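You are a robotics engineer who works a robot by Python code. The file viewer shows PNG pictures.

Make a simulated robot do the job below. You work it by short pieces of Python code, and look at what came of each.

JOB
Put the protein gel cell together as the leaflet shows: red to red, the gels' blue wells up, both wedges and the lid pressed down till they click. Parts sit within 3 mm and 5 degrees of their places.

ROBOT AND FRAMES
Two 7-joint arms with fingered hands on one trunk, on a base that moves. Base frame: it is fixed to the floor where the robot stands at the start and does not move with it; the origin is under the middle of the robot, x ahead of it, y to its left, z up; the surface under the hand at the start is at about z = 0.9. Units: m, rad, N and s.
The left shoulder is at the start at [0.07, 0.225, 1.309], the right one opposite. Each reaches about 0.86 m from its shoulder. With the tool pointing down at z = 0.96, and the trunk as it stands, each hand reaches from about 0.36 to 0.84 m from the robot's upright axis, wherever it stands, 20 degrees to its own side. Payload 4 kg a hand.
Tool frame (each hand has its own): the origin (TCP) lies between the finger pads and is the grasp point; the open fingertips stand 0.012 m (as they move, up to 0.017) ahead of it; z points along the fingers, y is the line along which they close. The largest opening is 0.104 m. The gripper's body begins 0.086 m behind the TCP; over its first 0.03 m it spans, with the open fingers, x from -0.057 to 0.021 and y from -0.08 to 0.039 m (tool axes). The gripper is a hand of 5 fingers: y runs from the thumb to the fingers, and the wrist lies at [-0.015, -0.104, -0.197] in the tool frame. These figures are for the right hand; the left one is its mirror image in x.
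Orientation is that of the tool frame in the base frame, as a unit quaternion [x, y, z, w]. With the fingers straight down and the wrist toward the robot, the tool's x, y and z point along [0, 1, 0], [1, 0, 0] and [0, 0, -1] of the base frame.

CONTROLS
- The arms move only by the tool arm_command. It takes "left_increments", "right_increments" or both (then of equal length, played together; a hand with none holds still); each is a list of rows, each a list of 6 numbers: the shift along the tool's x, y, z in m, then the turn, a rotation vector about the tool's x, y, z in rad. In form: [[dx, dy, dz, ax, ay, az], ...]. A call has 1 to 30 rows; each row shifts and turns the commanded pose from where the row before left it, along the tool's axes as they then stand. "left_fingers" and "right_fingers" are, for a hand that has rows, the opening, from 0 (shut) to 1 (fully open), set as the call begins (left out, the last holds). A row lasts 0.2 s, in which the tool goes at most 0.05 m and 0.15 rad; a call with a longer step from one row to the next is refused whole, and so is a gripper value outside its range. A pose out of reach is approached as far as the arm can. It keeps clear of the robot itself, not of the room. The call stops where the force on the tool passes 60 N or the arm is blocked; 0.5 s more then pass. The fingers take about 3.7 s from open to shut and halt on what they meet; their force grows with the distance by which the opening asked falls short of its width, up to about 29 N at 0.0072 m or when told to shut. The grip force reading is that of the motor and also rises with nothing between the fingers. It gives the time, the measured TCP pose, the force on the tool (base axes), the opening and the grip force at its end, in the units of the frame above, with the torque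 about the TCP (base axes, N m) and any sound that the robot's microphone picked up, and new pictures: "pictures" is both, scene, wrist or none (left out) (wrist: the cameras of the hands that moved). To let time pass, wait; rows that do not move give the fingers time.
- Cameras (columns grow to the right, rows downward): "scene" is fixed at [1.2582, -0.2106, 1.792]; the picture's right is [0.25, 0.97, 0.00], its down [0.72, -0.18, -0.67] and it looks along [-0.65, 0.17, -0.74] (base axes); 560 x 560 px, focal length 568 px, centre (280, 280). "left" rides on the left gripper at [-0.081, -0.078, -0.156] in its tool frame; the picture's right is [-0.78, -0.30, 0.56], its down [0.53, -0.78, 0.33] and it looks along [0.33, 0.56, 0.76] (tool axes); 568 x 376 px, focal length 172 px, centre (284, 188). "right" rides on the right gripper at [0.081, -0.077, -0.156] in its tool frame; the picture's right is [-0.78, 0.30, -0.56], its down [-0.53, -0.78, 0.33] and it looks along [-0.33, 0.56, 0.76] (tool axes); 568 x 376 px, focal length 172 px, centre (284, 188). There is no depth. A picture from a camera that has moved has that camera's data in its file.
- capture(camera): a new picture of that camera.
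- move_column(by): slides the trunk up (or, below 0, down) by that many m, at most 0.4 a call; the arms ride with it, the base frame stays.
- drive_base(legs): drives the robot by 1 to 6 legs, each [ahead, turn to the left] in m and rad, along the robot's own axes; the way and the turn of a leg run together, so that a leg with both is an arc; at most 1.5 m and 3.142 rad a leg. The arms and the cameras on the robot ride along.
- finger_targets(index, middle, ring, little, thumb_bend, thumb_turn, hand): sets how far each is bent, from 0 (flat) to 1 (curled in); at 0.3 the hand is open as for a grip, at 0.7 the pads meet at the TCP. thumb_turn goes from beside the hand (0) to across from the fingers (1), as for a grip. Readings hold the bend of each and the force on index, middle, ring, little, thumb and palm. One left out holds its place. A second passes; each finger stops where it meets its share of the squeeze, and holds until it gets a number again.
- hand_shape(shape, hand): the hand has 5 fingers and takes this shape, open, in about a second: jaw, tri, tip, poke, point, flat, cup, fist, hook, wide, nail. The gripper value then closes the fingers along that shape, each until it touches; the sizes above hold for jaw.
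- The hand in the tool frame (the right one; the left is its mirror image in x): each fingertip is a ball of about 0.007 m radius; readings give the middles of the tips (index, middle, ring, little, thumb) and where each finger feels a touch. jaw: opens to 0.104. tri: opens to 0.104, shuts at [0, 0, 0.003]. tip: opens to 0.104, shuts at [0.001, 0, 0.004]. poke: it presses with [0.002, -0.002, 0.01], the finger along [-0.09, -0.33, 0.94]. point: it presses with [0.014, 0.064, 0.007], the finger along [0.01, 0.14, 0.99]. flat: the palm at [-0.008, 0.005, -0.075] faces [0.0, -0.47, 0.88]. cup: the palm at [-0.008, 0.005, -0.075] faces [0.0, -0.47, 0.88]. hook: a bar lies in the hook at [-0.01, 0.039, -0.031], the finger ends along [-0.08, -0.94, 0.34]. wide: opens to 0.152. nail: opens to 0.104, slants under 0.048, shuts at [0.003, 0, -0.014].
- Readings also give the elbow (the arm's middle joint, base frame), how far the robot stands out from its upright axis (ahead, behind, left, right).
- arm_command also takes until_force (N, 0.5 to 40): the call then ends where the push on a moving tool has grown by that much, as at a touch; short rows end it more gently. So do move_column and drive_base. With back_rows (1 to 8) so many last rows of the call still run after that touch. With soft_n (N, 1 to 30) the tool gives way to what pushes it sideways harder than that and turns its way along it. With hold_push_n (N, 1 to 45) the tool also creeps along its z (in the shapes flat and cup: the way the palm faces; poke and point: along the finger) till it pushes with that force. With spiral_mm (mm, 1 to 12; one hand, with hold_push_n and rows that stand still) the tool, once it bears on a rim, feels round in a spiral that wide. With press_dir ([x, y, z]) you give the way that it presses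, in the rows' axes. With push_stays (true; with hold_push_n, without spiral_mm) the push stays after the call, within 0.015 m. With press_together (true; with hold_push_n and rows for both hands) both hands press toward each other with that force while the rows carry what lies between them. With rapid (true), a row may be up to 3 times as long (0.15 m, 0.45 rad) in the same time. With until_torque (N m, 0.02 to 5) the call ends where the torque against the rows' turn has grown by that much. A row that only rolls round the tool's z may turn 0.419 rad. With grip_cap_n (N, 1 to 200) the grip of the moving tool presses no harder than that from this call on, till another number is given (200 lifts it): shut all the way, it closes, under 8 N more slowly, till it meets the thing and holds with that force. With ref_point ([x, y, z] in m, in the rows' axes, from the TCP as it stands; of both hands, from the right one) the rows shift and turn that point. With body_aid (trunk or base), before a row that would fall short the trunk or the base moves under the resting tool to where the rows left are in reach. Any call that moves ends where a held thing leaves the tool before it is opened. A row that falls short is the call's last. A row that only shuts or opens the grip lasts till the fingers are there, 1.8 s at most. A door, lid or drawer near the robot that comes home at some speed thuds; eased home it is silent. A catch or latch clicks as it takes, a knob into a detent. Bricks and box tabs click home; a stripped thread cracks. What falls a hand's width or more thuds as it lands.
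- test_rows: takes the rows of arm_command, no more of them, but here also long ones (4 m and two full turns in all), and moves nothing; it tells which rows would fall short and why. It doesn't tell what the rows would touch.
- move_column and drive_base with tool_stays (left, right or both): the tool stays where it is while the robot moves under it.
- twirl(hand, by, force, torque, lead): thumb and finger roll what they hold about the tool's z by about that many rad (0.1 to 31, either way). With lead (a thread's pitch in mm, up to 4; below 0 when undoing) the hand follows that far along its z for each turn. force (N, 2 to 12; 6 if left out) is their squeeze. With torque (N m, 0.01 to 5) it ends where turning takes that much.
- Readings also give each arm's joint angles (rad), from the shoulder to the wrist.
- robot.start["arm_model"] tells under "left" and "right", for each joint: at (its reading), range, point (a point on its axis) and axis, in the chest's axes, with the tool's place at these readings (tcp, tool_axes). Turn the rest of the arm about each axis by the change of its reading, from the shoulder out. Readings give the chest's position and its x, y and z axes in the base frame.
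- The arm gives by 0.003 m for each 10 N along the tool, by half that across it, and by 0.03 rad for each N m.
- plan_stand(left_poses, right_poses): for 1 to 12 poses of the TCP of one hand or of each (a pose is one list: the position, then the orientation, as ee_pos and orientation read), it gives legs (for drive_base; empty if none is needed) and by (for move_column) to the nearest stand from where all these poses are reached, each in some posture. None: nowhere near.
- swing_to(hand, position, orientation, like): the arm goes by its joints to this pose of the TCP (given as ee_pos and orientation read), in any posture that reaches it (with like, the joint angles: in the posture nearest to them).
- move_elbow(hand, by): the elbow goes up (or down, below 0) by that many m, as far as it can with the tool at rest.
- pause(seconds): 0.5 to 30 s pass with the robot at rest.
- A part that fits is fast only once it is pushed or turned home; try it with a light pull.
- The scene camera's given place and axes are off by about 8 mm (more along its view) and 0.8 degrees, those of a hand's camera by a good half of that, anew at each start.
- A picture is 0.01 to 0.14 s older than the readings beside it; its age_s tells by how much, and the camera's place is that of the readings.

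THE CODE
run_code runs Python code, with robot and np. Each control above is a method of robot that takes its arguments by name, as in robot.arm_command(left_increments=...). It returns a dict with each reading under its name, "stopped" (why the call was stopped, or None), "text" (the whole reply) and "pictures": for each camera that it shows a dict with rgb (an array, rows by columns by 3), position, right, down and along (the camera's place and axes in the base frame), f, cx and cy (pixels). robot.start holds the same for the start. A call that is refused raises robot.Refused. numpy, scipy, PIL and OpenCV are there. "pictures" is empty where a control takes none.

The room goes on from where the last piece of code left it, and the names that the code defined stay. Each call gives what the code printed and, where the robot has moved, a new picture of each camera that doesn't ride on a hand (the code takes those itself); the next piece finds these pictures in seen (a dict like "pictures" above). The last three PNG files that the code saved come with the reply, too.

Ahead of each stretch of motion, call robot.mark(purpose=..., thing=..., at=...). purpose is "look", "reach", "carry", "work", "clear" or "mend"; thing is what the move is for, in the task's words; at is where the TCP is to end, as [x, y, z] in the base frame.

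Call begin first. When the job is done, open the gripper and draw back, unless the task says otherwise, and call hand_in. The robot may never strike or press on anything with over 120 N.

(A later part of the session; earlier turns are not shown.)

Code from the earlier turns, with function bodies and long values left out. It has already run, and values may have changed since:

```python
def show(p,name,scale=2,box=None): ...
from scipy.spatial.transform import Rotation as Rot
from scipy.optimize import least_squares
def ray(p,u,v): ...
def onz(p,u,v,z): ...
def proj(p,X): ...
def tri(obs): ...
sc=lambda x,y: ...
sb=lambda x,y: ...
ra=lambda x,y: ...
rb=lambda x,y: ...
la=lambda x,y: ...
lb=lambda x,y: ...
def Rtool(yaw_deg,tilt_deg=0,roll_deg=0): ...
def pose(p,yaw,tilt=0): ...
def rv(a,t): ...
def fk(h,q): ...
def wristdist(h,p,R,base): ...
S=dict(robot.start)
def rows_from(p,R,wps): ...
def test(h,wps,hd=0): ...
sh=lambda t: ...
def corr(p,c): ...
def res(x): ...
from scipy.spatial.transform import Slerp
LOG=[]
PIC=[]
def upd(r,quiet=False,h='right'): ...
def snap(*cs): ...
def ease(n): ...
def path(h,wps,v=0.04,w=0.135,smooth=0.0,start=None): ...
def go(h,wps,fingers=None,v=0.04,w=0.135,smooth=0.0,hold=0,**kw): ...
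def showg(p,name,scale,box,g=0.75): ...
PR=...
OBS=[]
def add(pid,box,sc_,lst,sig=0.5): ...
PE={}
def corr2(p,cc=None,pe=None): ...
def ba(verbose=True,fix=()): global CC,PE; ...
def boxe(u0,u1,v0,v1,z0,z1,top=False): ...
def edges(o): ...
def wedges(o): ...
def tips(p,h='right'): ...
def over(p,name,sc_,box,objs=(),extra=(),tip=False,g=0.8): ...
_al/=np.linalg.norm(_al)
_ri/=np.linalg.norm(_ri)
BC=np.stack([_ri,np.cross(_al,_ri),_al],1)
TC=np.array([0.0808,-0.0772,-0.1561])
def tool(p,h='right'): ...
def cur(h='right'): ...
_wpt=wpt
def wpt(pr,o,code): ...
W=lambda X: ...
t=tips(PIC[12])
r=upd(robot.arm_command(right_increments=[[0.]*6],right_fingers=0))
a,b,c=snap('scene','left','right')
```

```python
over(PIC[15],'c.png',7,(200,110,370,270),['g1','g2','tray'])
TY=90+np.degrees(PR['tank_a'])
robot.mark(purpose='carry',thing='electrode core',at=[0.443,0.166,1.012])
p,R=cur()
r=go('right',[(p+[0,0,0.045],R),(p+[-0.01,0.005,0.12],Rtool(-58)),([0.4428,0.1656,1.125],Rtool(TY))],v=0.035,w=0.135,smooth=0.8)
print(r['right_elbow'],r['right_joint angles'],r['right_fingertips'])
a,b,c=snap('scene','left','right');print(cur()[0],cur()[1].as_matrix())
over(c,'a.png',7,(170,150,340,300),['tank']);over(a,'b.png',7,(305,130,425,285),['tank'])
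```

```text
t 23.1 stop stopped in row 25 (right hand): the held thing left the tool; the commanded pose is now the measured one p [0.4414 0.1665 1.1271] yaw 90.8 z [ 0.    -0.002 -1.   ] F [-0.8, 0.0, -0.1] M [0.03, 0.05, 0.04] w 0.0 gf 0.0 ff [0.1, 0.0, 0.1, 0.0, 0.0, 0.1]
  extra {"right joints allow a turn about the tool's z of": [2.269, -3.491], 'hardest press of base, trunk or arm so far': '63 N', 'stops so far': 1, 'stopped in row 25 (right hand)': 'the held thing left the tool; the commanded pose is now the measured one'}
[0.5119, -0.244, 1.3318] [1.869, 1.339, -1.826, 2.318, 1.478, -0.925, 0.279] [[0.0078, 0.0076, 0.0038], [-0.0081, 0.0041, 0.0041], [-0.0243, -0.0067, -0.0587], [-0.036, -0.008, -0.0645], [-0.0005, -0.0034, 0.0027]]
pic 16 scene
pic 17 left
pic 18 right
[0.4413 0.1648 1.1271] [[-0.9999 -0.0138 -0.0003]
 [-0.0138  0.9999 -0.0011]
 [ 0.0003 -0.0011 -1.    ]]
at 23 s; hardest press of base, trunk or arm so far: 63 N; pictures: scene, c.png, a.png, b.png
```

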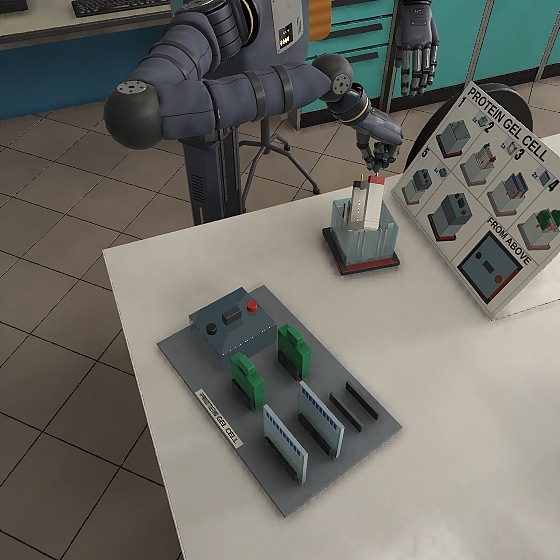

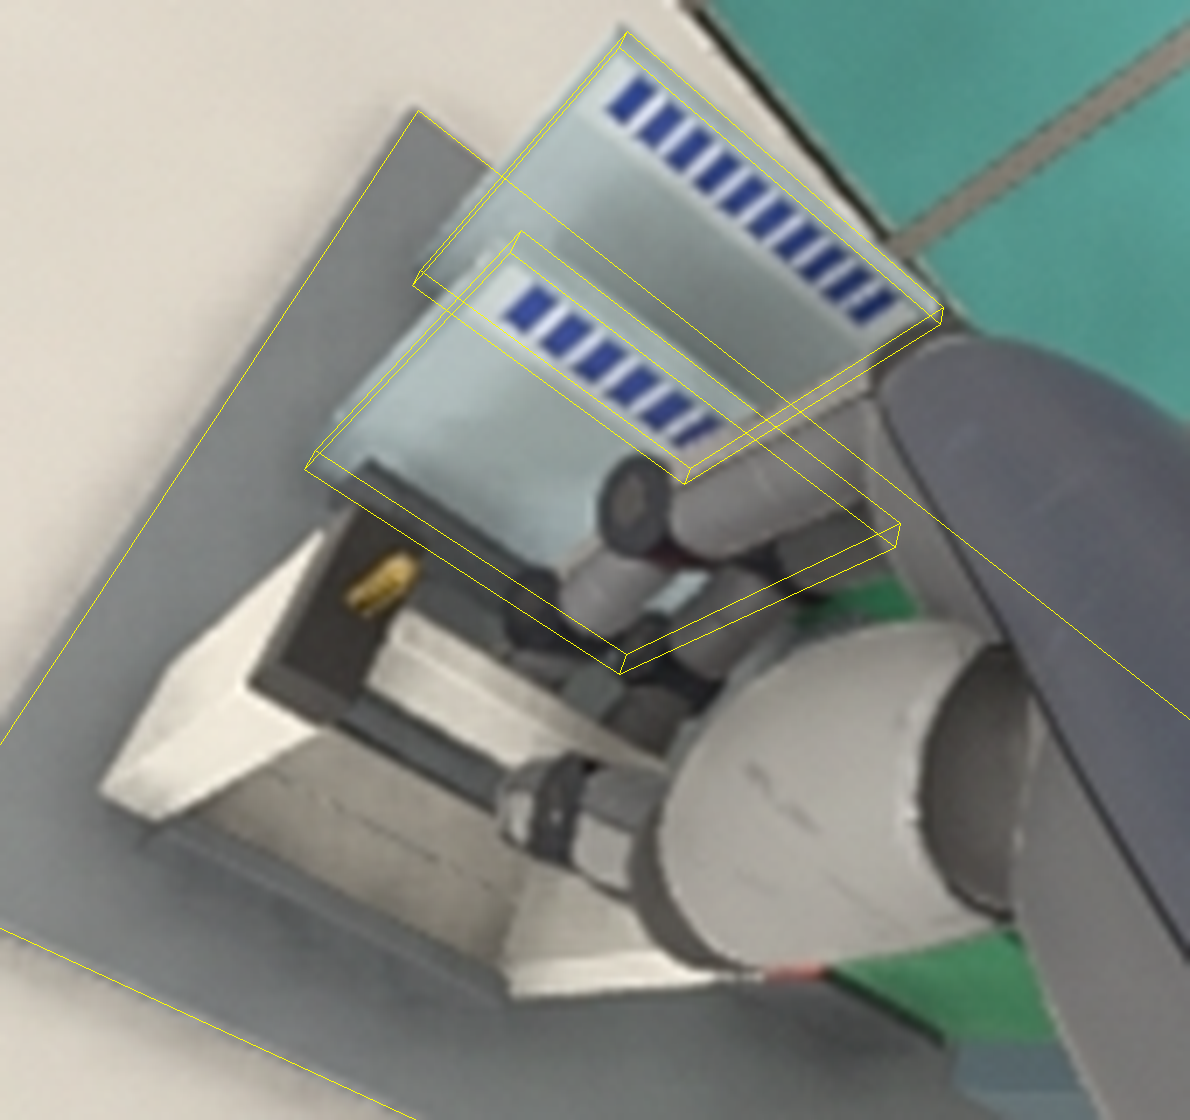

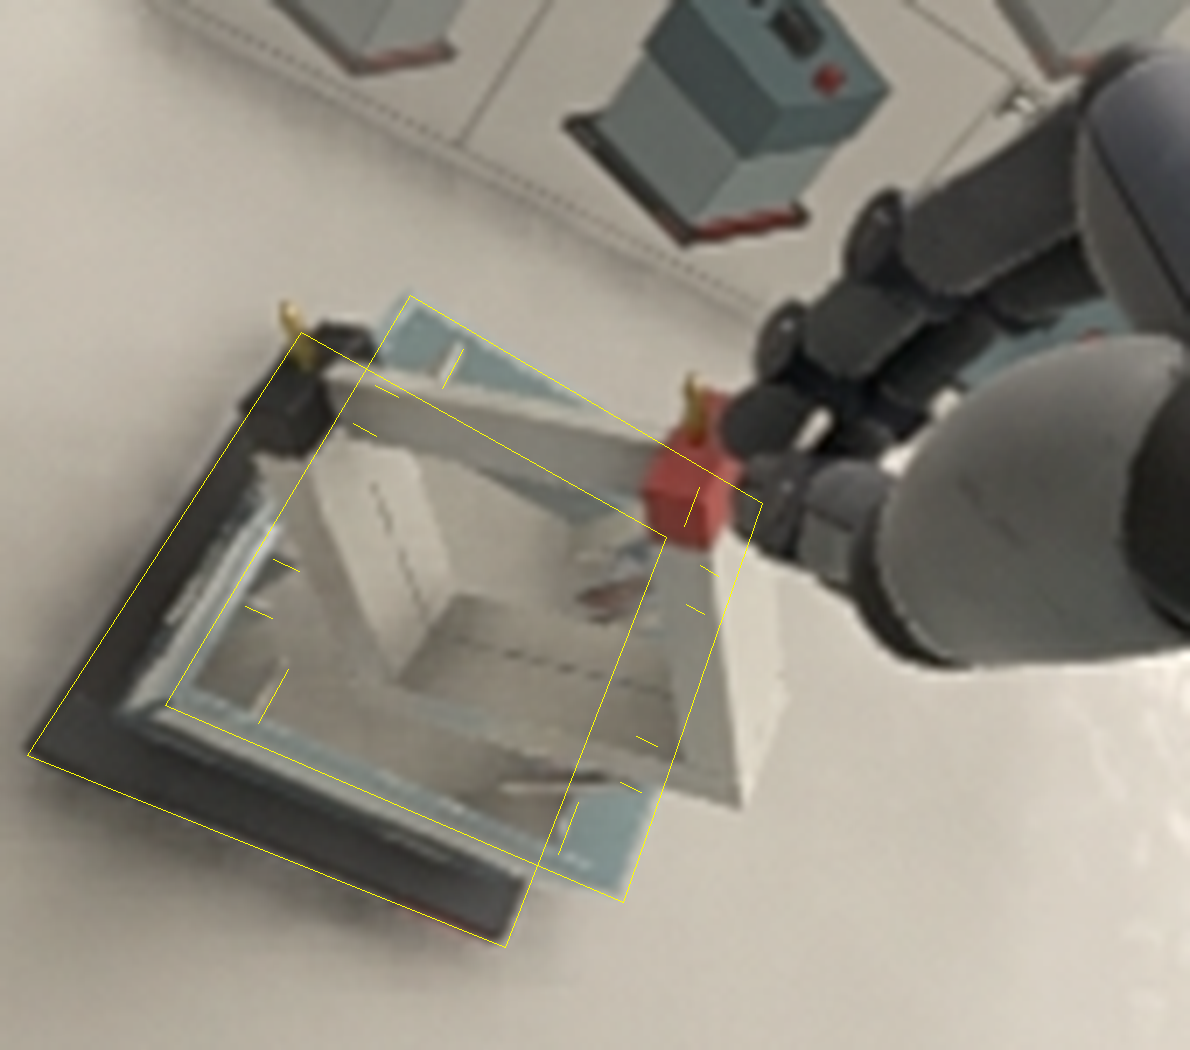

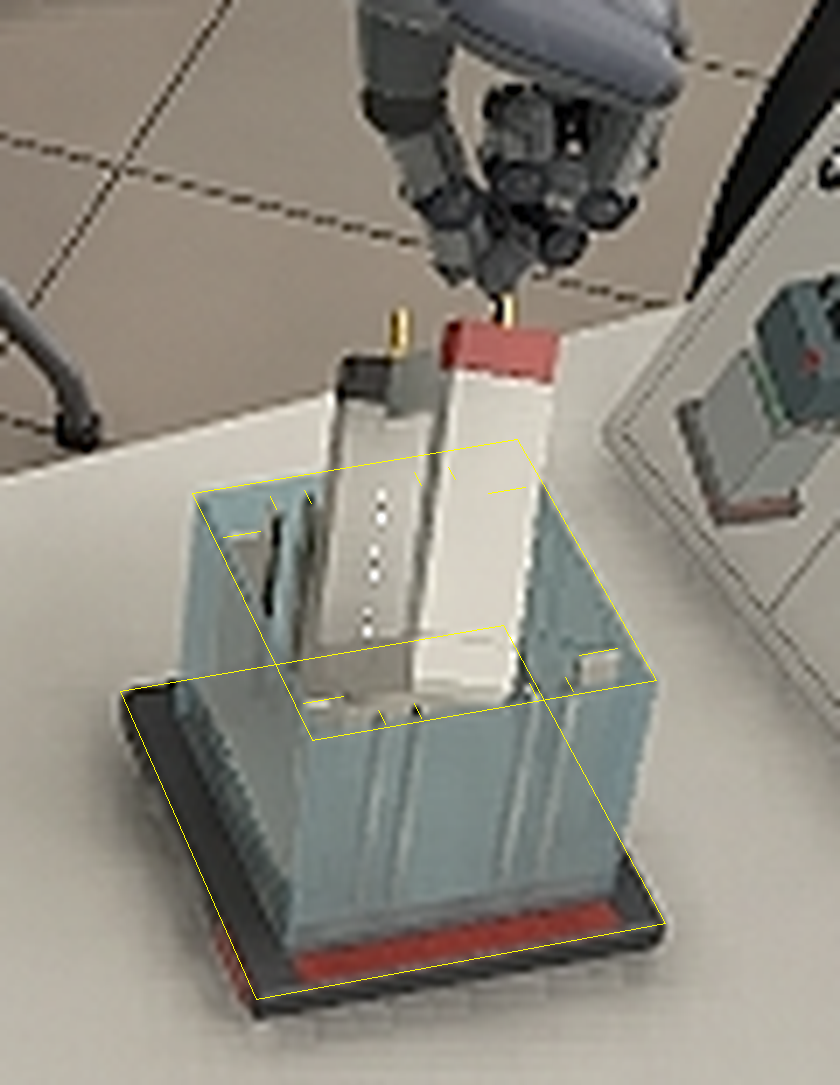

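```python
print(LOG[-1]['text'])
a,b,c=snap('scene','left','right')
over(c,'a.png',10,(195,185,295,285));over(a,'b.png',12,(325,165,405,245));over(b,'c.png',12,(285,80,380,185))
```

```text
time_s: 23.1
left_ee_pos: [0.2159, 0.3092, 1.1705]
left_orientation: [0.777, 0.629, -0.001, 0.001]
left_force: [-0.2, 1.1, 0.0]
left_moment: [0.01, -0.02, 0.03]
left_gripper_width: 0.1038
left_gripper_force: 0.0
left_shape: jaw
left_bend: [0.3, 0.3, 0.3, 0.3, 0.3, 0.97]
left_finger forces: [0.1, 0.0, 0.0, 0.1, 0.1, 0.1]
left_fingertips: [[-0.0056, 0.0583, 0.0027], [0.0108, 0.0593, 0.0038], [0.0285, 0.0592, 0.0001], [0.043, 0.0572, -0.0185], [-0.0002, -0.0585, 0.0018]]
left_joint angles: [1.723, 0.824, -1.494, 2.351, 1.45, -1.066, 0.567]
left_elbow: [-0.1283, 0.5315, 1.3431]
right_ee_pos: [0.4414, 0.1665, 1.1271]
right_orientation: [-0.007, 1.0, -0.001, 0.0]
right_force: [-0.8, 0.0, -0.1]
right_moment: [0.03, 0.05, 0.04]
right_gripper_width: 0.0
right_gripper_force: 0.0
right_shape: tri
right_bend: [0.7, 0.7, 0.98, 0.99, 0.7, 1.0]
right_finger forces: [0.1, 0.0, 0.1, 0.0, 0.0, 0.1]
right_fingertips: [[0.0078, 0.0076, 0.0038], [-0.0081, 0.0041, 0.0041], [-0.0243, -0.0067, -0.0587], [-0.036, -0.008, -0.0645], [-0.0005, -0.0034, 0.0027]]
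right_joint angles: [1.869, 1.339, -1.826, 2.318, 1.478, -0.925, 0.279]
right_elbow: [0.5119, -0.244, 1.3318]
right joints allow a turn about the tool's z of: [2.269, -3.491]
trunk travel left (down, up): [-0.802, 0.138]
robot x, y, heading: [0.0025, 0.0016, 0.834]
stands out: [0.479, 0.27, 0.519, 0.611]
chest position: [-0.0004, -0.0003, 1.3064]
chest axes: [[0.6706, 0.7418, -0.0002], [-0.7418, 0.6706, 0.0001], [0.0002, 0.0, 1.0]]
hardest press of base, trunk or arm so far: 63 N
stops so far: 1
stopped in row 25 (right hand): the held thing left the tool; the commanded pose is now the measured one
pic 19 scene
pic 20 left
pic 21 right
at 23 s; hardest press of base, trunk or arm so far: 63 N; pictures: a.png, b.png, c.png
```

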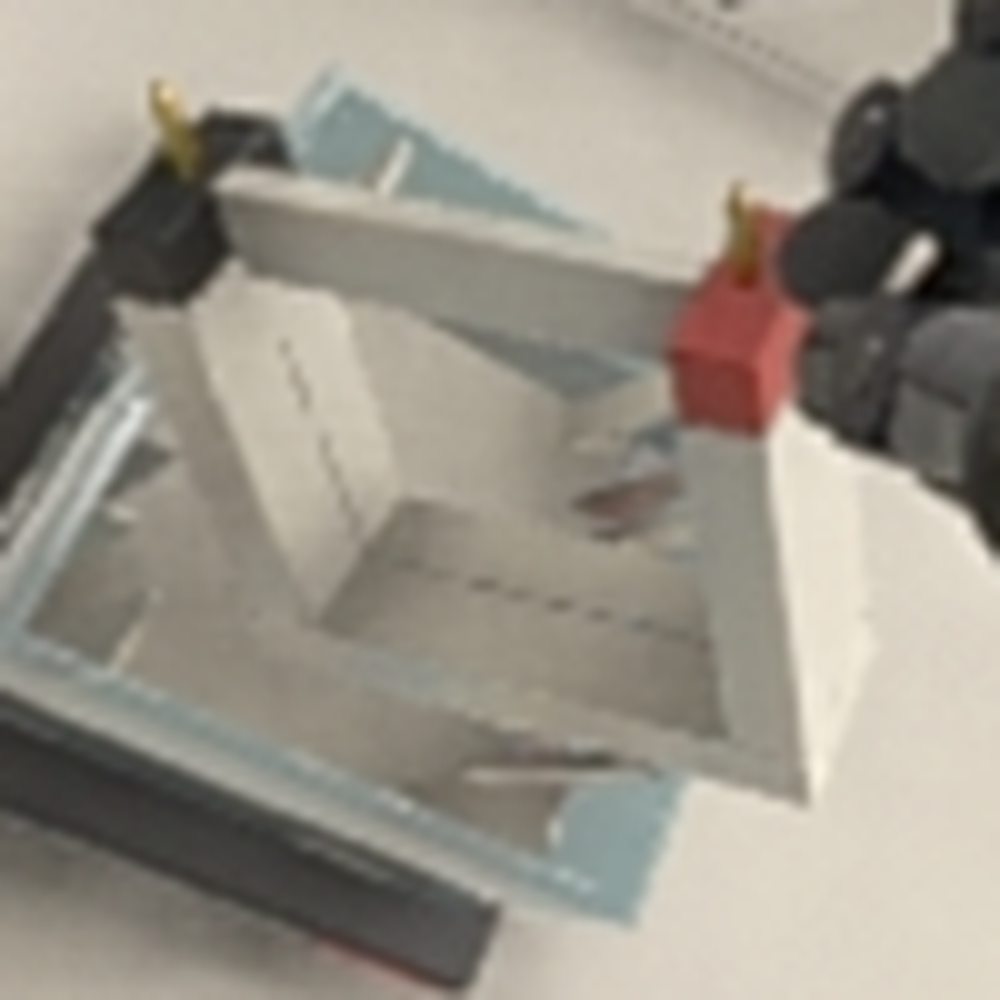

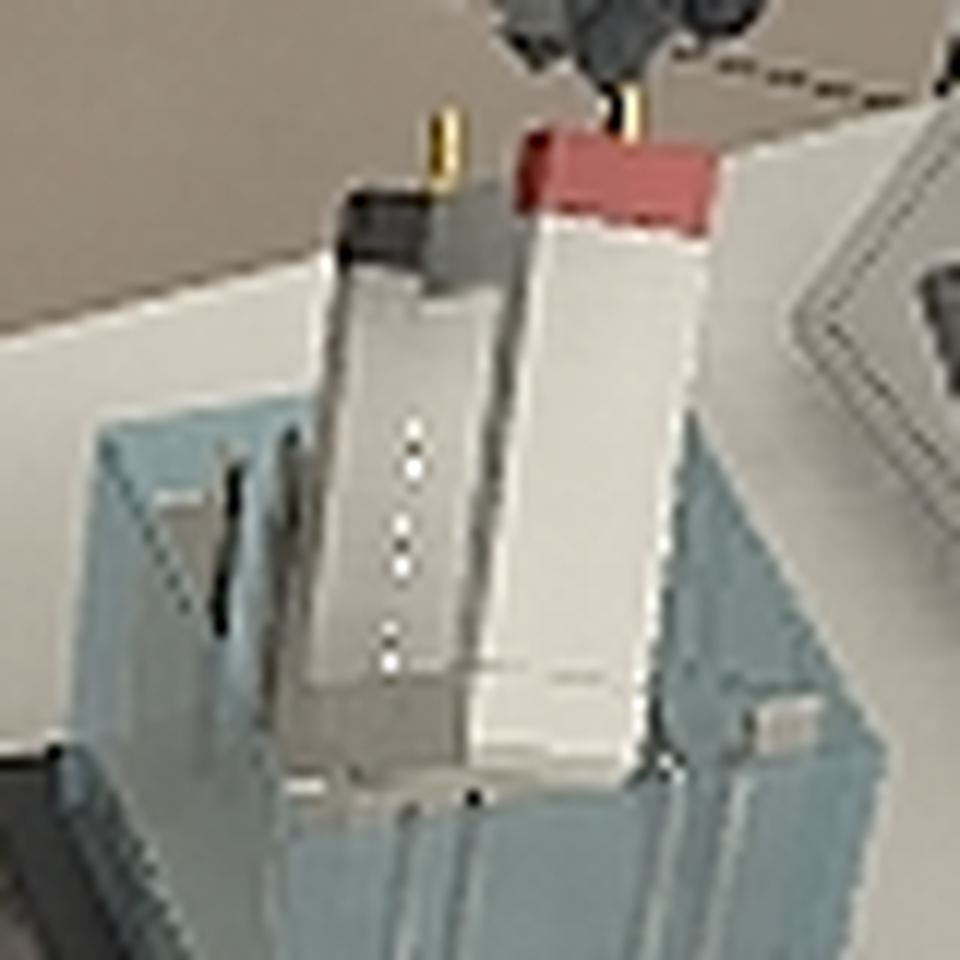

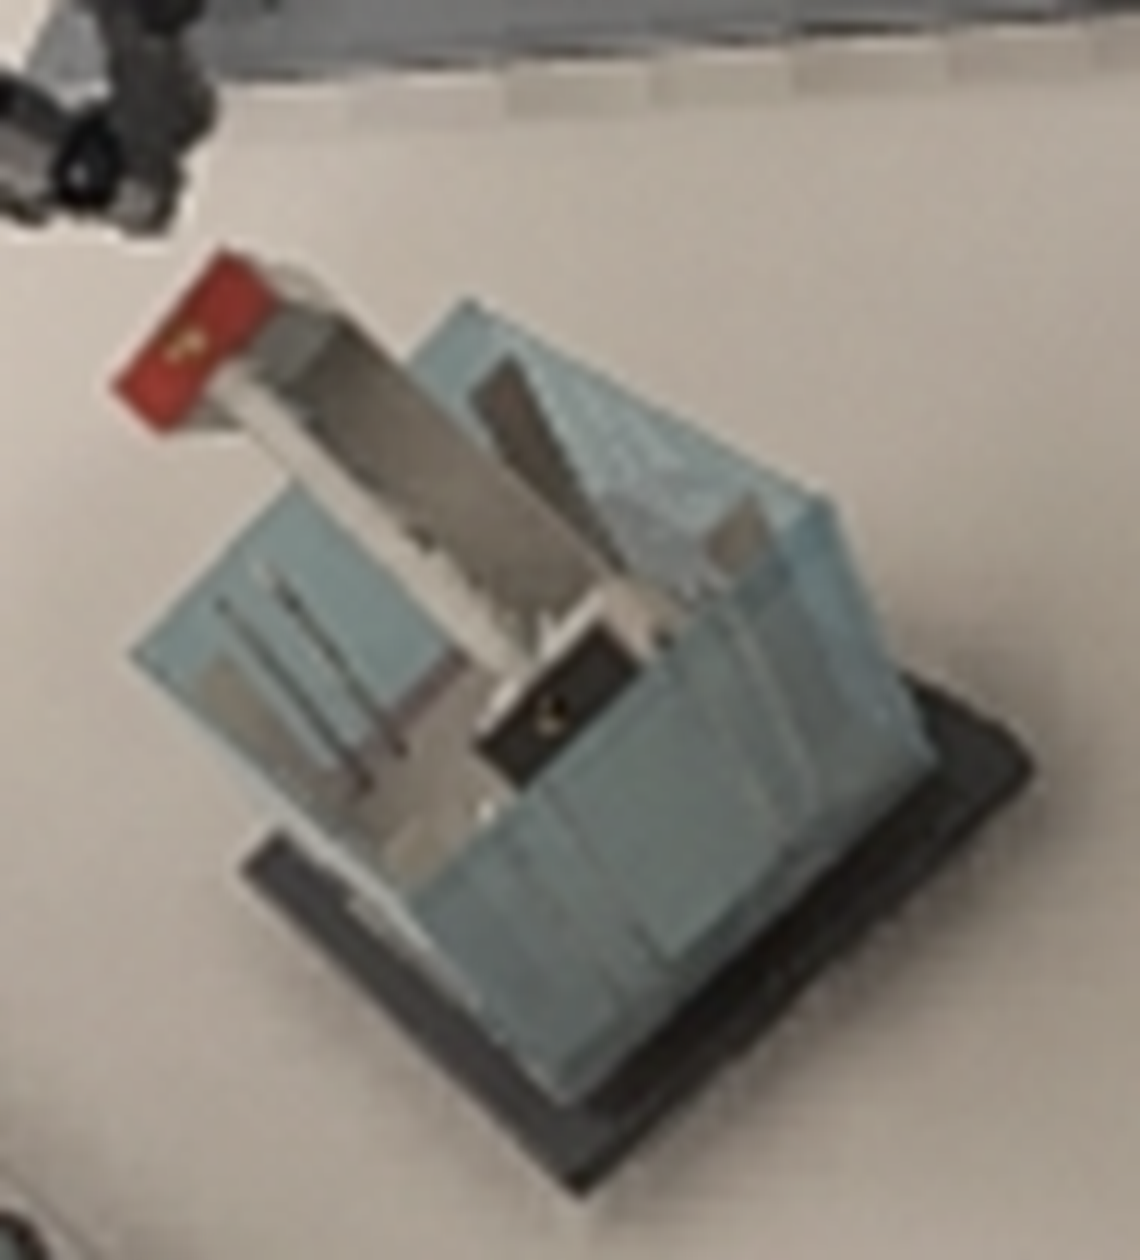

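```python
add(21,(195,185),10,[('tank','-ta,tb,tz',335,62),('tank','ta,-tb,tz',637,925),('tank','-su,-sv,sz',157,592)],0.5)
add(21,(170,150),7,[('tank','-ba,-bb,bz',24,750),('tank','ba,-bb,bz',501,940)],0.5)
add(20,(285,80),12,[('tank','ta,-tb,tz',470,295),('tank','ta,tb,tz',128,655),('tank','-ta,-tb,tz',832,500),('tank','ba,bb,bz',238,868)])
ba(False);print({k:round(PR[k],4) for k in ['tank_x','tank_y','tank_a','tz']},PE[21],PE[20])
def fitpose(obs,t0,R0,free=None,prior=None):
    # local z is measured from the part's underside
    free=free or {}
    O=[(corr2(PIC[pid]),ex,np.array([box[0]+x/s,box[1]+y/s])) for pid,box,s,l in obs for ex,x,y in l]
    def res(x):
        pr=dict(PR);pr.update(zip(free,x[6:]));R=Rot.from_rotvec(x[3:6])*R0
        r=[proj(q,x[:3]+R.apply(np.array(eval(ex,{},pr))-[0,0,PR['yz']]))[0]-uv for q,ex,uv in O]
        if prior: r+=[(x[:3]-t0)/prior[0]*0.4,x[3:6]/prior[1]*0.4]
        return np.concatenate(r)
    s=least_squares(res,np.r_[t0,0,0,0,list(free.values())],loss='soft_l1',f_scale=0.7,x_scale=0.001)
    R=Rot.from_rotvec(s.x[3:6])*R0
    print('res',np.round(s.fun[:2*len(O)],1));print('t',s.x[:3],'ypr',R.as_euler('ZYX',degrees=True),dict(zip(free,s.x[6:])),'sd',0.4*np.sqrt(np.diag(np.linalg.inv(s.jac.T@s.jac))))
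    return s.x[:3],R
tco,Rco=fitpose([(21,(195,185),10,[('cp,0,cpz',160,88),('-cp,0,cpz',737,185),('-ci,cb,cz',672,348),('-ca,cb,cz',757,352),('ca,cb,cz',93,237),('-ca,cb,yz',810,805),('ci,cb,cf',322,622),('ci,-cb,cf',408,500),('-ci,cb,cf',728,738),('ci,cbb,cbz',215,187),('ci,-cbb,cbz',238,166),('ci,cbb,cbl',245,272)]),
(19,(325,165),12,[('cp,0,cpz',447,110),('-cp,0,cpz',628,85),('-ca,cb,cz',556,130),('-ca,-cb,cz',722,152),('-ca,cb,yz',468,770),('ci,cbb,cbl',422,298)]),
(20,(285,80),12,[('-ca,cb,cz',224,245),('-ca,-cb,cz',110,385),('-ci,-cb,cz',158,438),('ci,cb,cz',598,622),('ci,-cb,cz',472,745),('ca,-cb,cz',520,792),('ca,cb,cz',645,668)])],np.array([0.46,0.166,0.99]),Rot.from_euler('ZYX',[180,25,0],degrees=True),free=dict(cf=0.92,cbb=0.003,cbz=1.01,cbl=0.994))
def oedges(o,t,R): return np.array([[t+R.apply(np.array(a)-[0,0,PR['yz']]) for a in e] for e in edges(o)])
E=oedges('core',tco,Rco)
over(PIC[21],'a.png',10,(195,185,295,285),['tank'],[E]);over(PIC[19],'b.png',12,(325,165,405,245),['tank'],[E])
print('bar mid',tco+Rco.apply([0,0,0.093]))
for u in(-1,1):
    for v in (-1,1): print(u,v,tco+Rco.apply([u*.05,v*.015,0]))
```

```text
rms 0.3025418831004507
  big (4, 'tank', '-su,sv,sz', array([-0.2828,  1.0132]))
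  big (6, 'tank', 'su,sv,sz', array([ 0.5736, -1.1945]))
  big (8, 'tank', '-ta,tb,tz', array([-0.3967, -1.0981]))
scene [-0.0016  0.0101  0.0043 -0.0027 -0.0066 -0.0129  0.0003]
left [-0.0001 -0.0052  0.0038  0.0078 -0.0042 -0.0077 -0.0002]
right [ 0.001   0.0005 -0.0065  0.0039 -0.0002  0.0061 -0.0008]
{'tank_x': np.float64(0.4423), 'tank_y': np.float64(0.1658), 'tank_a': np.float64(0.0132), 'tz': np.float64(1.0047)} [ 0.0002  0.0005 -0.0001 -0.0009  0.0007 -0.0004] [ 0.0001  0.     -0.0001 -0.0001  0.0003 -0.    ]
res [ 0.1 -0.1  0.5  0.5 -0.2 -0.   0.1  1.4 -0.1 -0.9  0.5  0.1 -0.4  0.5 -0.3 -0.7  1.   0.2  0.   0.1 -0.3  0.   0.2  0.1 -0.3  0.4  0.3 -2.8 -0.6
 -0.  -0.3  0.3  0.3 -0.3 -0.3 -0.1 -0.1  0.4 -0.   0.7  0.1  0.3 -0.1 -0.1 -0.1  0.3 -0.1  0.3  0.1  0.2]
t [0.4753 0.1506 0.9908] ypr [-177.4336   43.0841   17.7261] {'cf': np.float64(0.9228696851869042), 'cbb': np.float64(0.0024593633251653035), 'cbz': np.float64(1.0120954889563771), 'cbl': np.float64(0.995034764270628)} sd [0.0004 0.0005 0.0004 0.0054 0.0051 0.0038 0.0011 0.0004 0.0007 0.0007]
bar mid [0.4136 0.1762 1.0555]
-1 -1 [0.5142 0.1667 1.0216]
-1 1 [0.5093 0.1378 1.0283]
1 -1 [0.4413 0.1634 0.9533]
1 1 [0.4363 0.1346 0.96  ]
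at 23 s; hardest press of base, trunk or arm so far: 63 N; pictures: a.png, b.png
```

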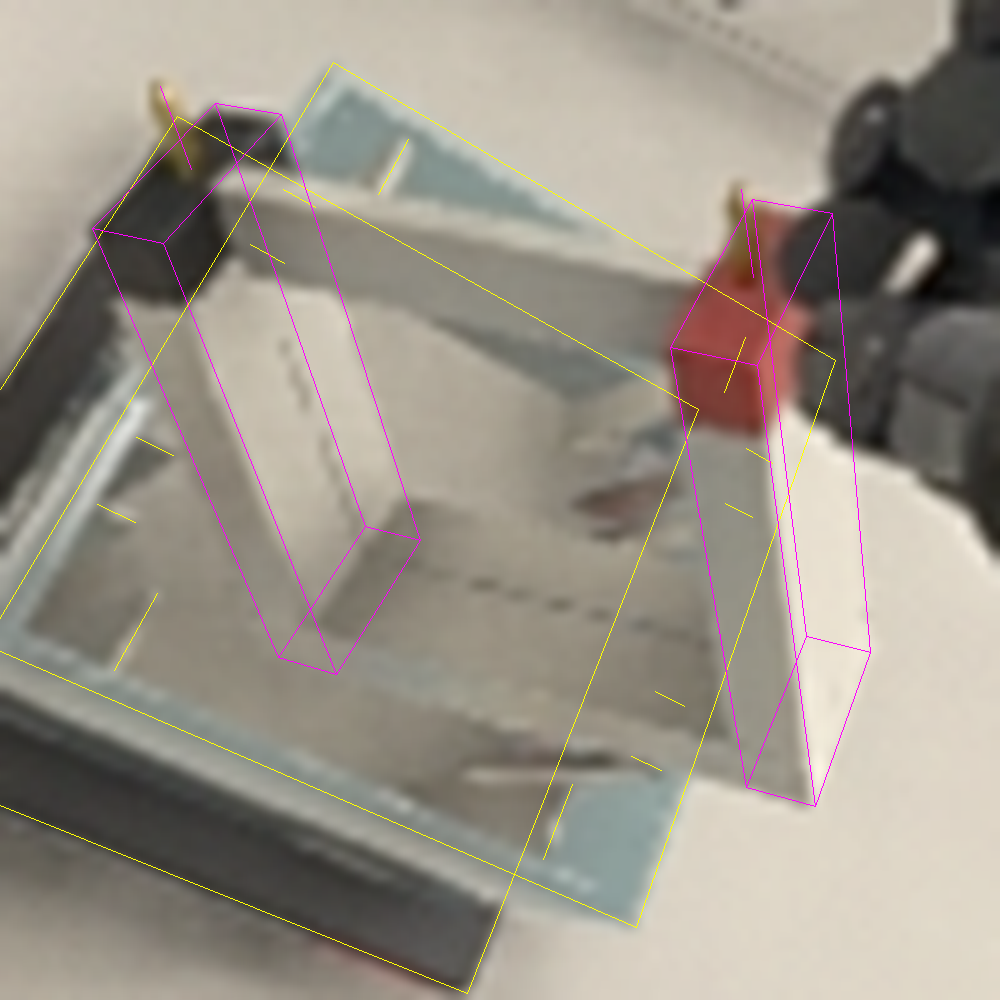

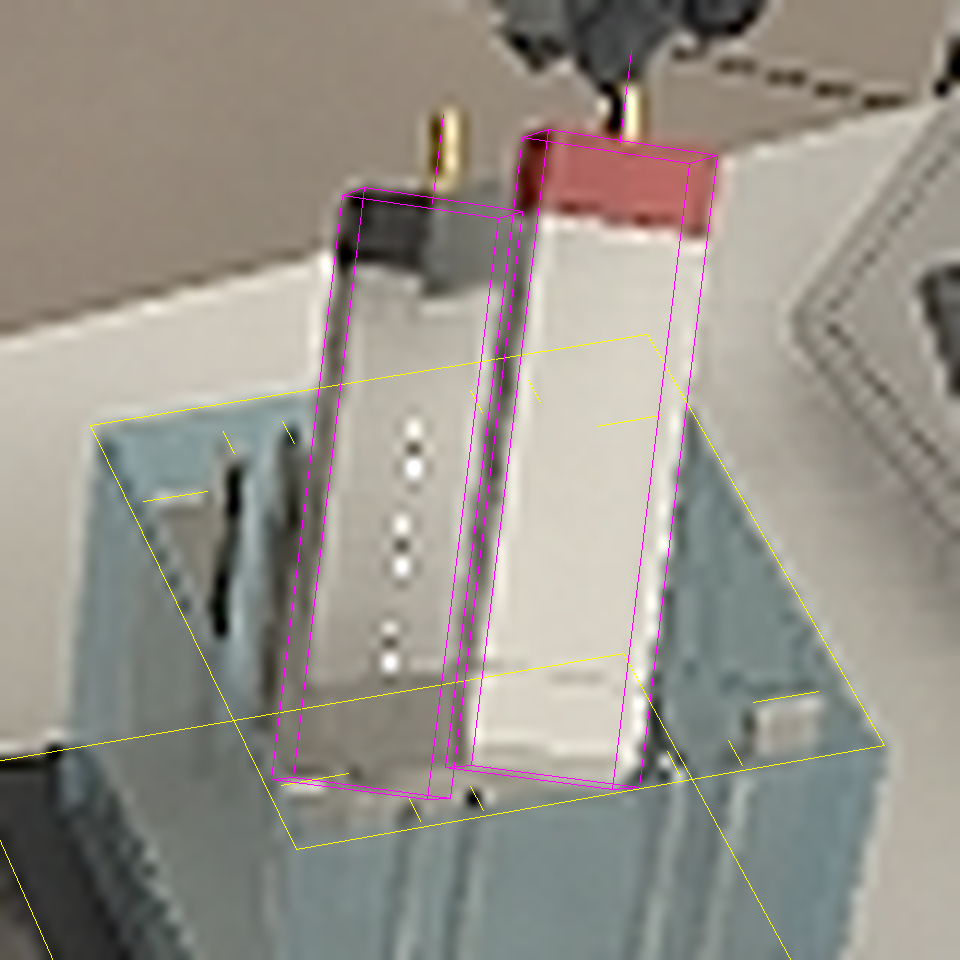

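```python
PR.update(cbb=0.003,cbz=1.0115,cbl=0.995)
FL=Rot.from_rotvec([np.pi,0,0])
Rg=Rco*FL;zt=Rg.apply([0,0,1]);pg=tco+Rco.apply([0,0,0.0955])
wps=[([0.405,0.178,1.125],Slerp([0,1],Rot.concatenate([cur()[1],Rg]))(0.45)),(pg-0.04*zt,Rg),(pg,Rg)]
rows=path('right',wps,v=0.015,w=0.11,smooth=0.8)
def playrows(rows,p,R):
    out=[]
    for r in rows:
        p=p+R.apply(r[:3]);R=R*Rot.from_rotvec(r[3:]);out.append((p,R))
    return out
def boxd(X,lo,hi): return np.linalg.norm(np.maximum(np.maximum(np.array(lo)-X,X-np.array(hi)),0))
CB=[([-.05,-.015,0],[-.038,.015,.103]),([.038,-.015,0],[.05,.015,.103]),([-.046,-.002,0],[-.042,.002,.119]),([.042,-.002,0],[.046,.002,.119])]
dm=[]
for p,R in playrows(rows,*cur()):
    pts=np.array([[.008,.02,.004],[-.009,.02,.004],[0,-.022,.003],[.008,.007,.004],[-.009,.007,.004],[0,-.007,.003],[-.027,.01,-.035],[-.042,.005,-.042]])
    dm.append(min(boxd(Rco.inv().apply(p+R.apply(q)-tco),*b) for q in pts for b in CB)-0.007)
print(np.array(dm))
robot.mark(purpose='mend',thing='electrode core',at=[float(v) for v in pg])
if min(dm)>0.004:
    r=go('right',wps,fingers=0.24,v=0.015,w=0.11,smooth=0.8,grip_cap_n=10)
if r:
    print(r['right_elbow'],r['right_joint angles'],r['right_fingertips'])
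    a,b,c=snap('scene','left','right');print(cur()[0],pg,(Rg.inv()*cur()[1]).as_rotvec())
    over(c,'a.png',8,(195,150,345,280),['tank'],[E],tip=True);over(a,'b.png',10,(320,145,410,245),[],[E],tip=True)
```

```text
[0.0101 0.0113 0.0111 0.0134 0.0137 0.0139 0.0182 0.0245 0.0264 0.0226 0.0172 0.0117]
t 26.1 stop None p [0.4123 0.1783 1.0558] yaw 79.96 z [ 0.6625 -0.2825 -0.6938] F [-0.1, -0.1, 0.2] M [0.0, 0.0, -0.02] w 0.024 gf 0.0 ff [0.1, 0.0, 0.0, 0.0, 0.0, 0.0]
  extra {"right joints allow a turn about the tool's z of": [1.571, -2.443], 'hardest press of base, trunk or arm so far': '63 N', 'stops so far': 1}
[0.5233, -0.0015, 1.3517] [1.763, 0.578, -2.103, 2.456, 0.707, -1.703, 1.056] [[0.0094, 0.0202, 0.0032], [-0.0078, 0.0202, 0.0039], [-0.0255, -0.0067, -0.0553], [-0.0362, -0.0088, -0.0616], [0.0006, -0.0213, 0.0033]]
pic 22 scene
pic 23 left
pic 24 right
[0.4136 0.1767 1.0576] [0.4119 0.1769 1.0573] [ 0.0054 -0.0006  0.0008]
at 26 s; hardest press of base, trunk or arm so far: 63 N; pictures: scene, a.png, b.png
```

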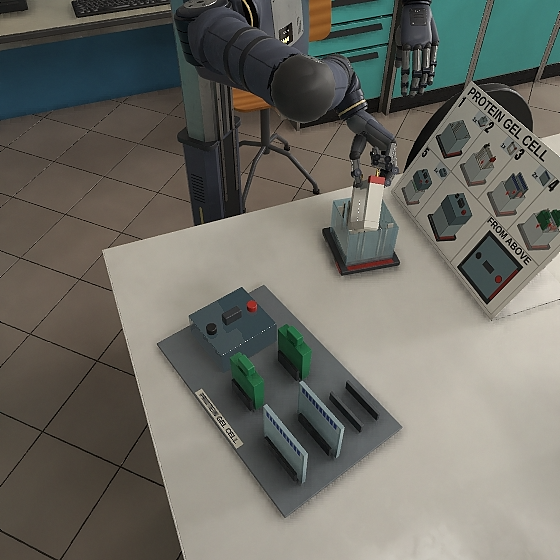

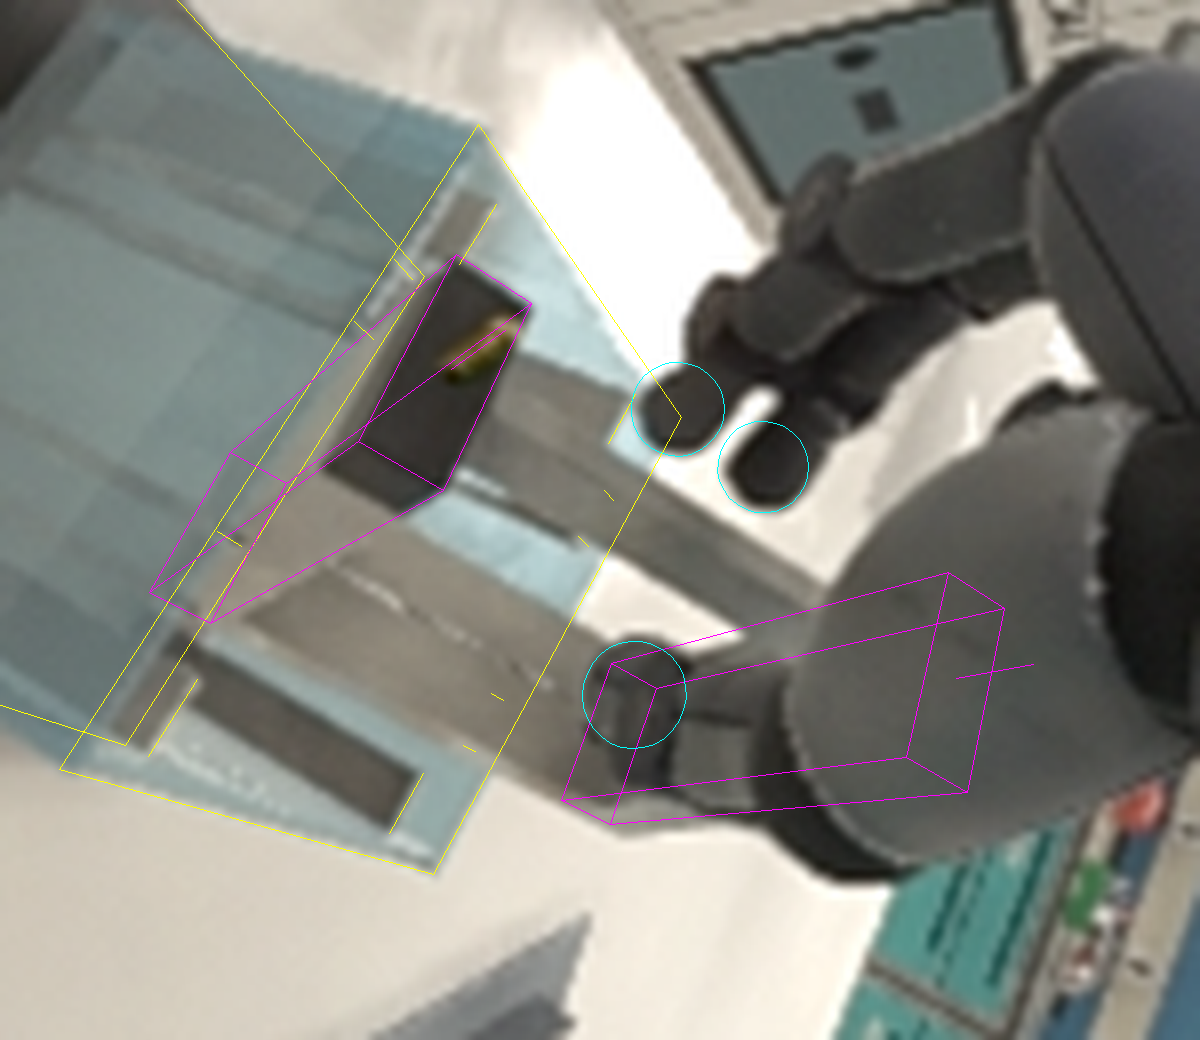

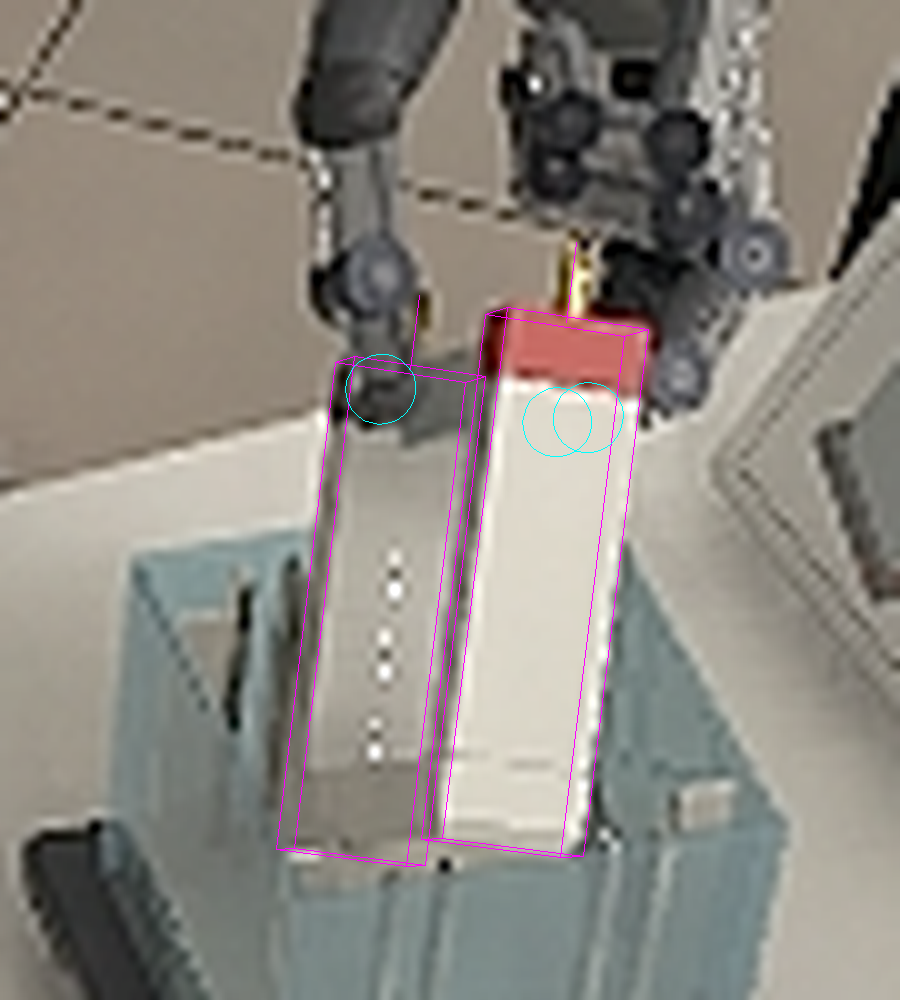

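```python
r=upd(robot.arm_command(right_increments=[[0.]*6],right_fingers=0,grip_cap_n=10));print(r['right_fingertips'],r['right_bend'])
a,b,c=snap('scene','left','right');print(cur()[0])
over(c,'a.png',8,(195,150,345,280),[],[E],tip=True);over(a,'b.png',10,(320,145,410,245),[],[E],tip=True)
```

```text
t 27.8 stop None p [0.4123 0.1782 1.0556] yaw 80.16 z [ 0.6633 -0.2783 -0.6947] F [-0.8, 0.3, -1.1] M [-0.02, 0.01, -0.02] w 0.0001 gf 10.2 ff [4.5, 5.7, 0.0, 0.1, 10.4, 0.0]
  extra {'left_mean force': [0.11, 0.01, -0.1], 'right_mean force': [-0.02, -0.09, 0.19], 'right_touch': [[0.0095, 0.002, 0.0036], [-0.0094, 0.0029, 0.0038], None, None, [-0.0001, -0.0035, 0.0025]], "right joints allow a turn about the tool's z of": [1.571, -2.443], 'hardest press of base, trunk or arm so far': '63 N', 'stops so far': 1}
[[0.0092, 0.0068, 0.0038], [-0.0087, 0.0077, 0.0031], [-0.0245, -0.0073, -0.0606], [-0.0353, -0.0082, -0.0673], [0.0002, -0.0087, 0.0037]] [0.7, 0.69, 0.98, 1.0, 0.7, 1.0]
pic 25 scene
pic 26 left
pic 27 right
[0.4136 0.1767 1.0574]
at 28 s; hardest press of base, trunk or arm so far: 63 N; pictures: scene, a.png, b.png
```

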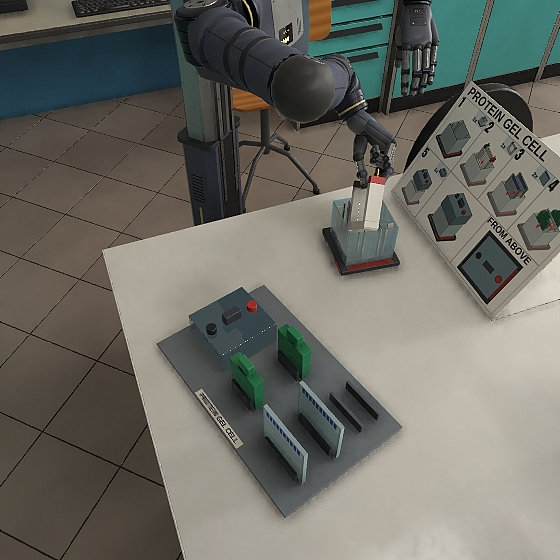

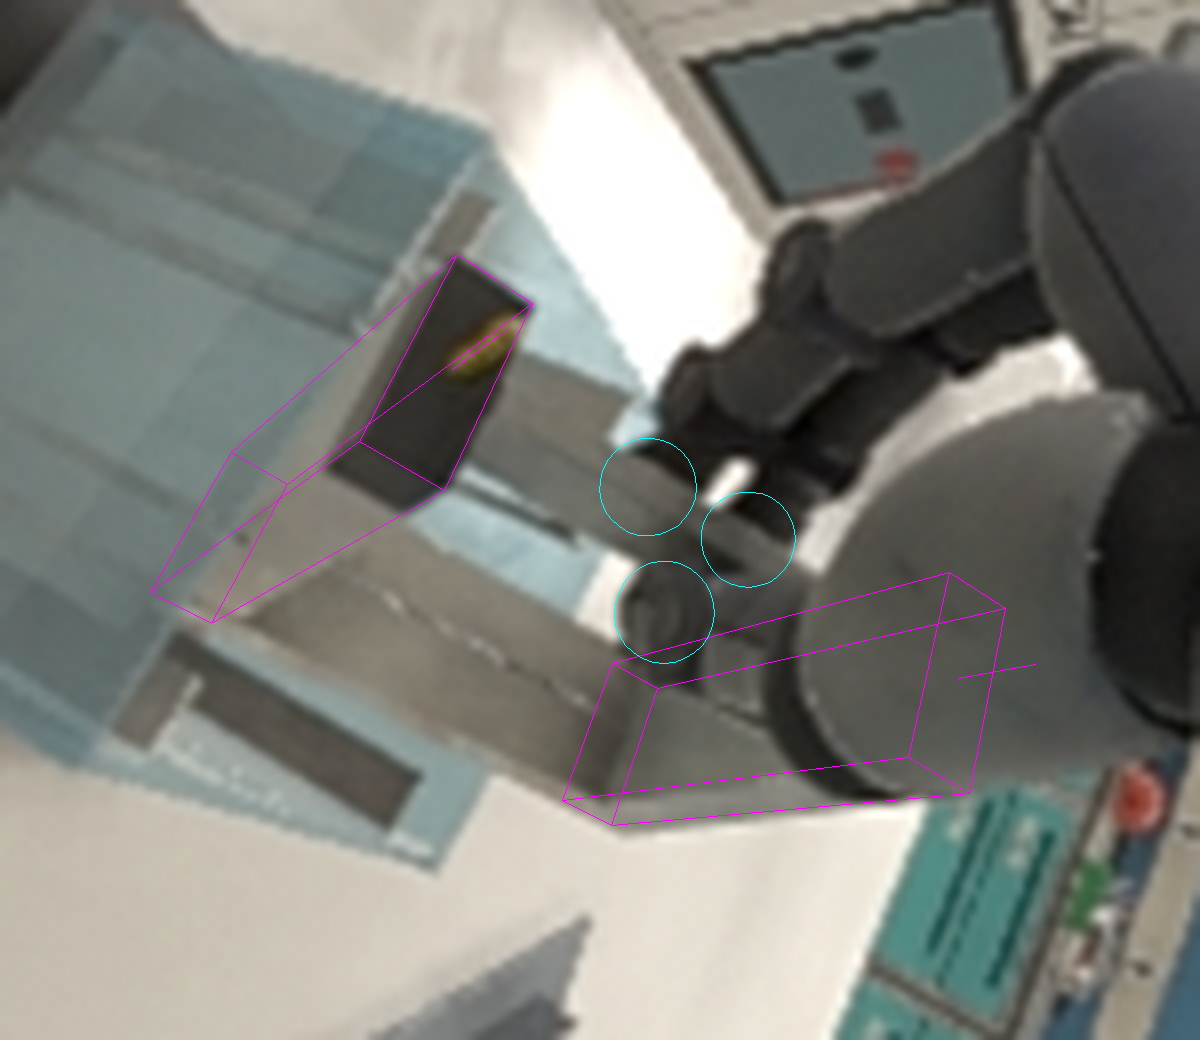

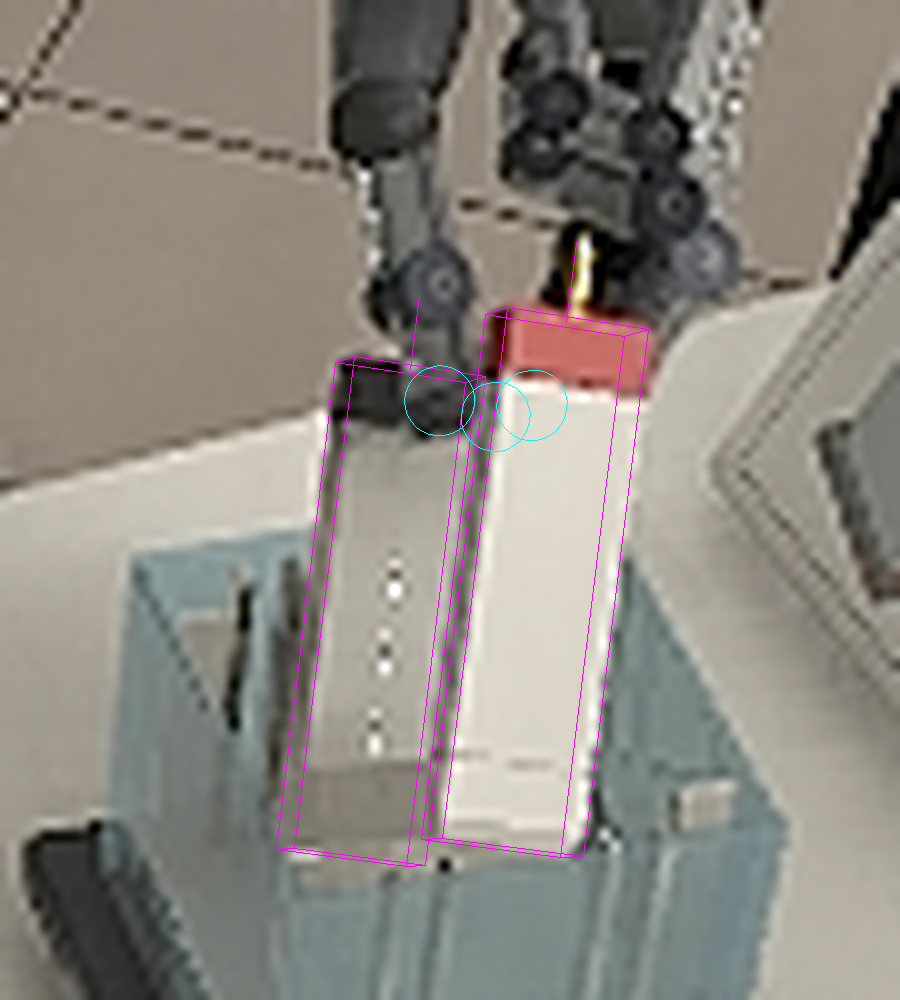

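```python
TY=90+np.degrees(PR['tank_a']);RT=Rtool(TY);TK=np.array([PR['tank_x'],PR['tank_y'],0])
p,R=cur()
sl=Slerp([0,1],Rot.concatenate([R,RT]))
r=go('right',[(p+[0.003,-0.001,0.02],sl(0.15)),(TK+[0,0,1.111],RT)],v=0.012,w=0.11,smooth=0.6,hold=2)
print(r['right_elbow'],r['right_fingertips'])
a,b,c=snap('scene','left','right');print(cur()[0])
p,R=cur();t1=p+R.apply([0,0,0.095]);R1=R*FL
E=oedges('core',t1,R1)
over(c,'a.png',9,(195,165,325,285),['tank'],[E],tip=True);over(a,'b.png',10,(320,145,410,245),['tank'],[E],tip=True);over(b,'c.png',12,(275,70,380,170),['tank'],[E])
```

```text
t 30.8 stop None p [0.4414 0.1679 1.1103] yaw 90.8 z [-0.002 -0.002 -1.   ] F [-0.4, 0.2, -0.8] M [-0.01, -0.01, 0.02] w 0.0 gf 10.1 ff [4.9, 5.6, 0.0, 0.0, 10.4, 0.0]
  extra {'left_mean force': [0.27, 0.15, 0.0], 'right_mean force': [0.36, 0.35, -1.06], 'right_touch': [[0.0084, 0.003, 0.0045], [-0.0093, 0.0017, 0.0055], None, None, [-0.0006, -0.0031, 0.0039]], "right joints allow a turn about the tool's z of": [2.269, -3.491], 'hardest press of base, trunk or arm so far': '63 N', 'stops so far': 1}
[0.5111, -0.2422, 1.3348] [[0.0081, 0.0081, 0.0029], [-0.0089, 0.0066, 0.0049], [-0.0247, -0.0043, -0.0646], [-0.037, -0.0055, -0.0708], [0.0006, -0.0087, 0.0043]]
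pic 28 scene
pic 29 left
pic 30 right
[0.4405 0.1659 1.1114]
at 31 s; hardest press of base, trunk or arm so far: 63 N; pictures: scene, a.png, b.png, c.png
```

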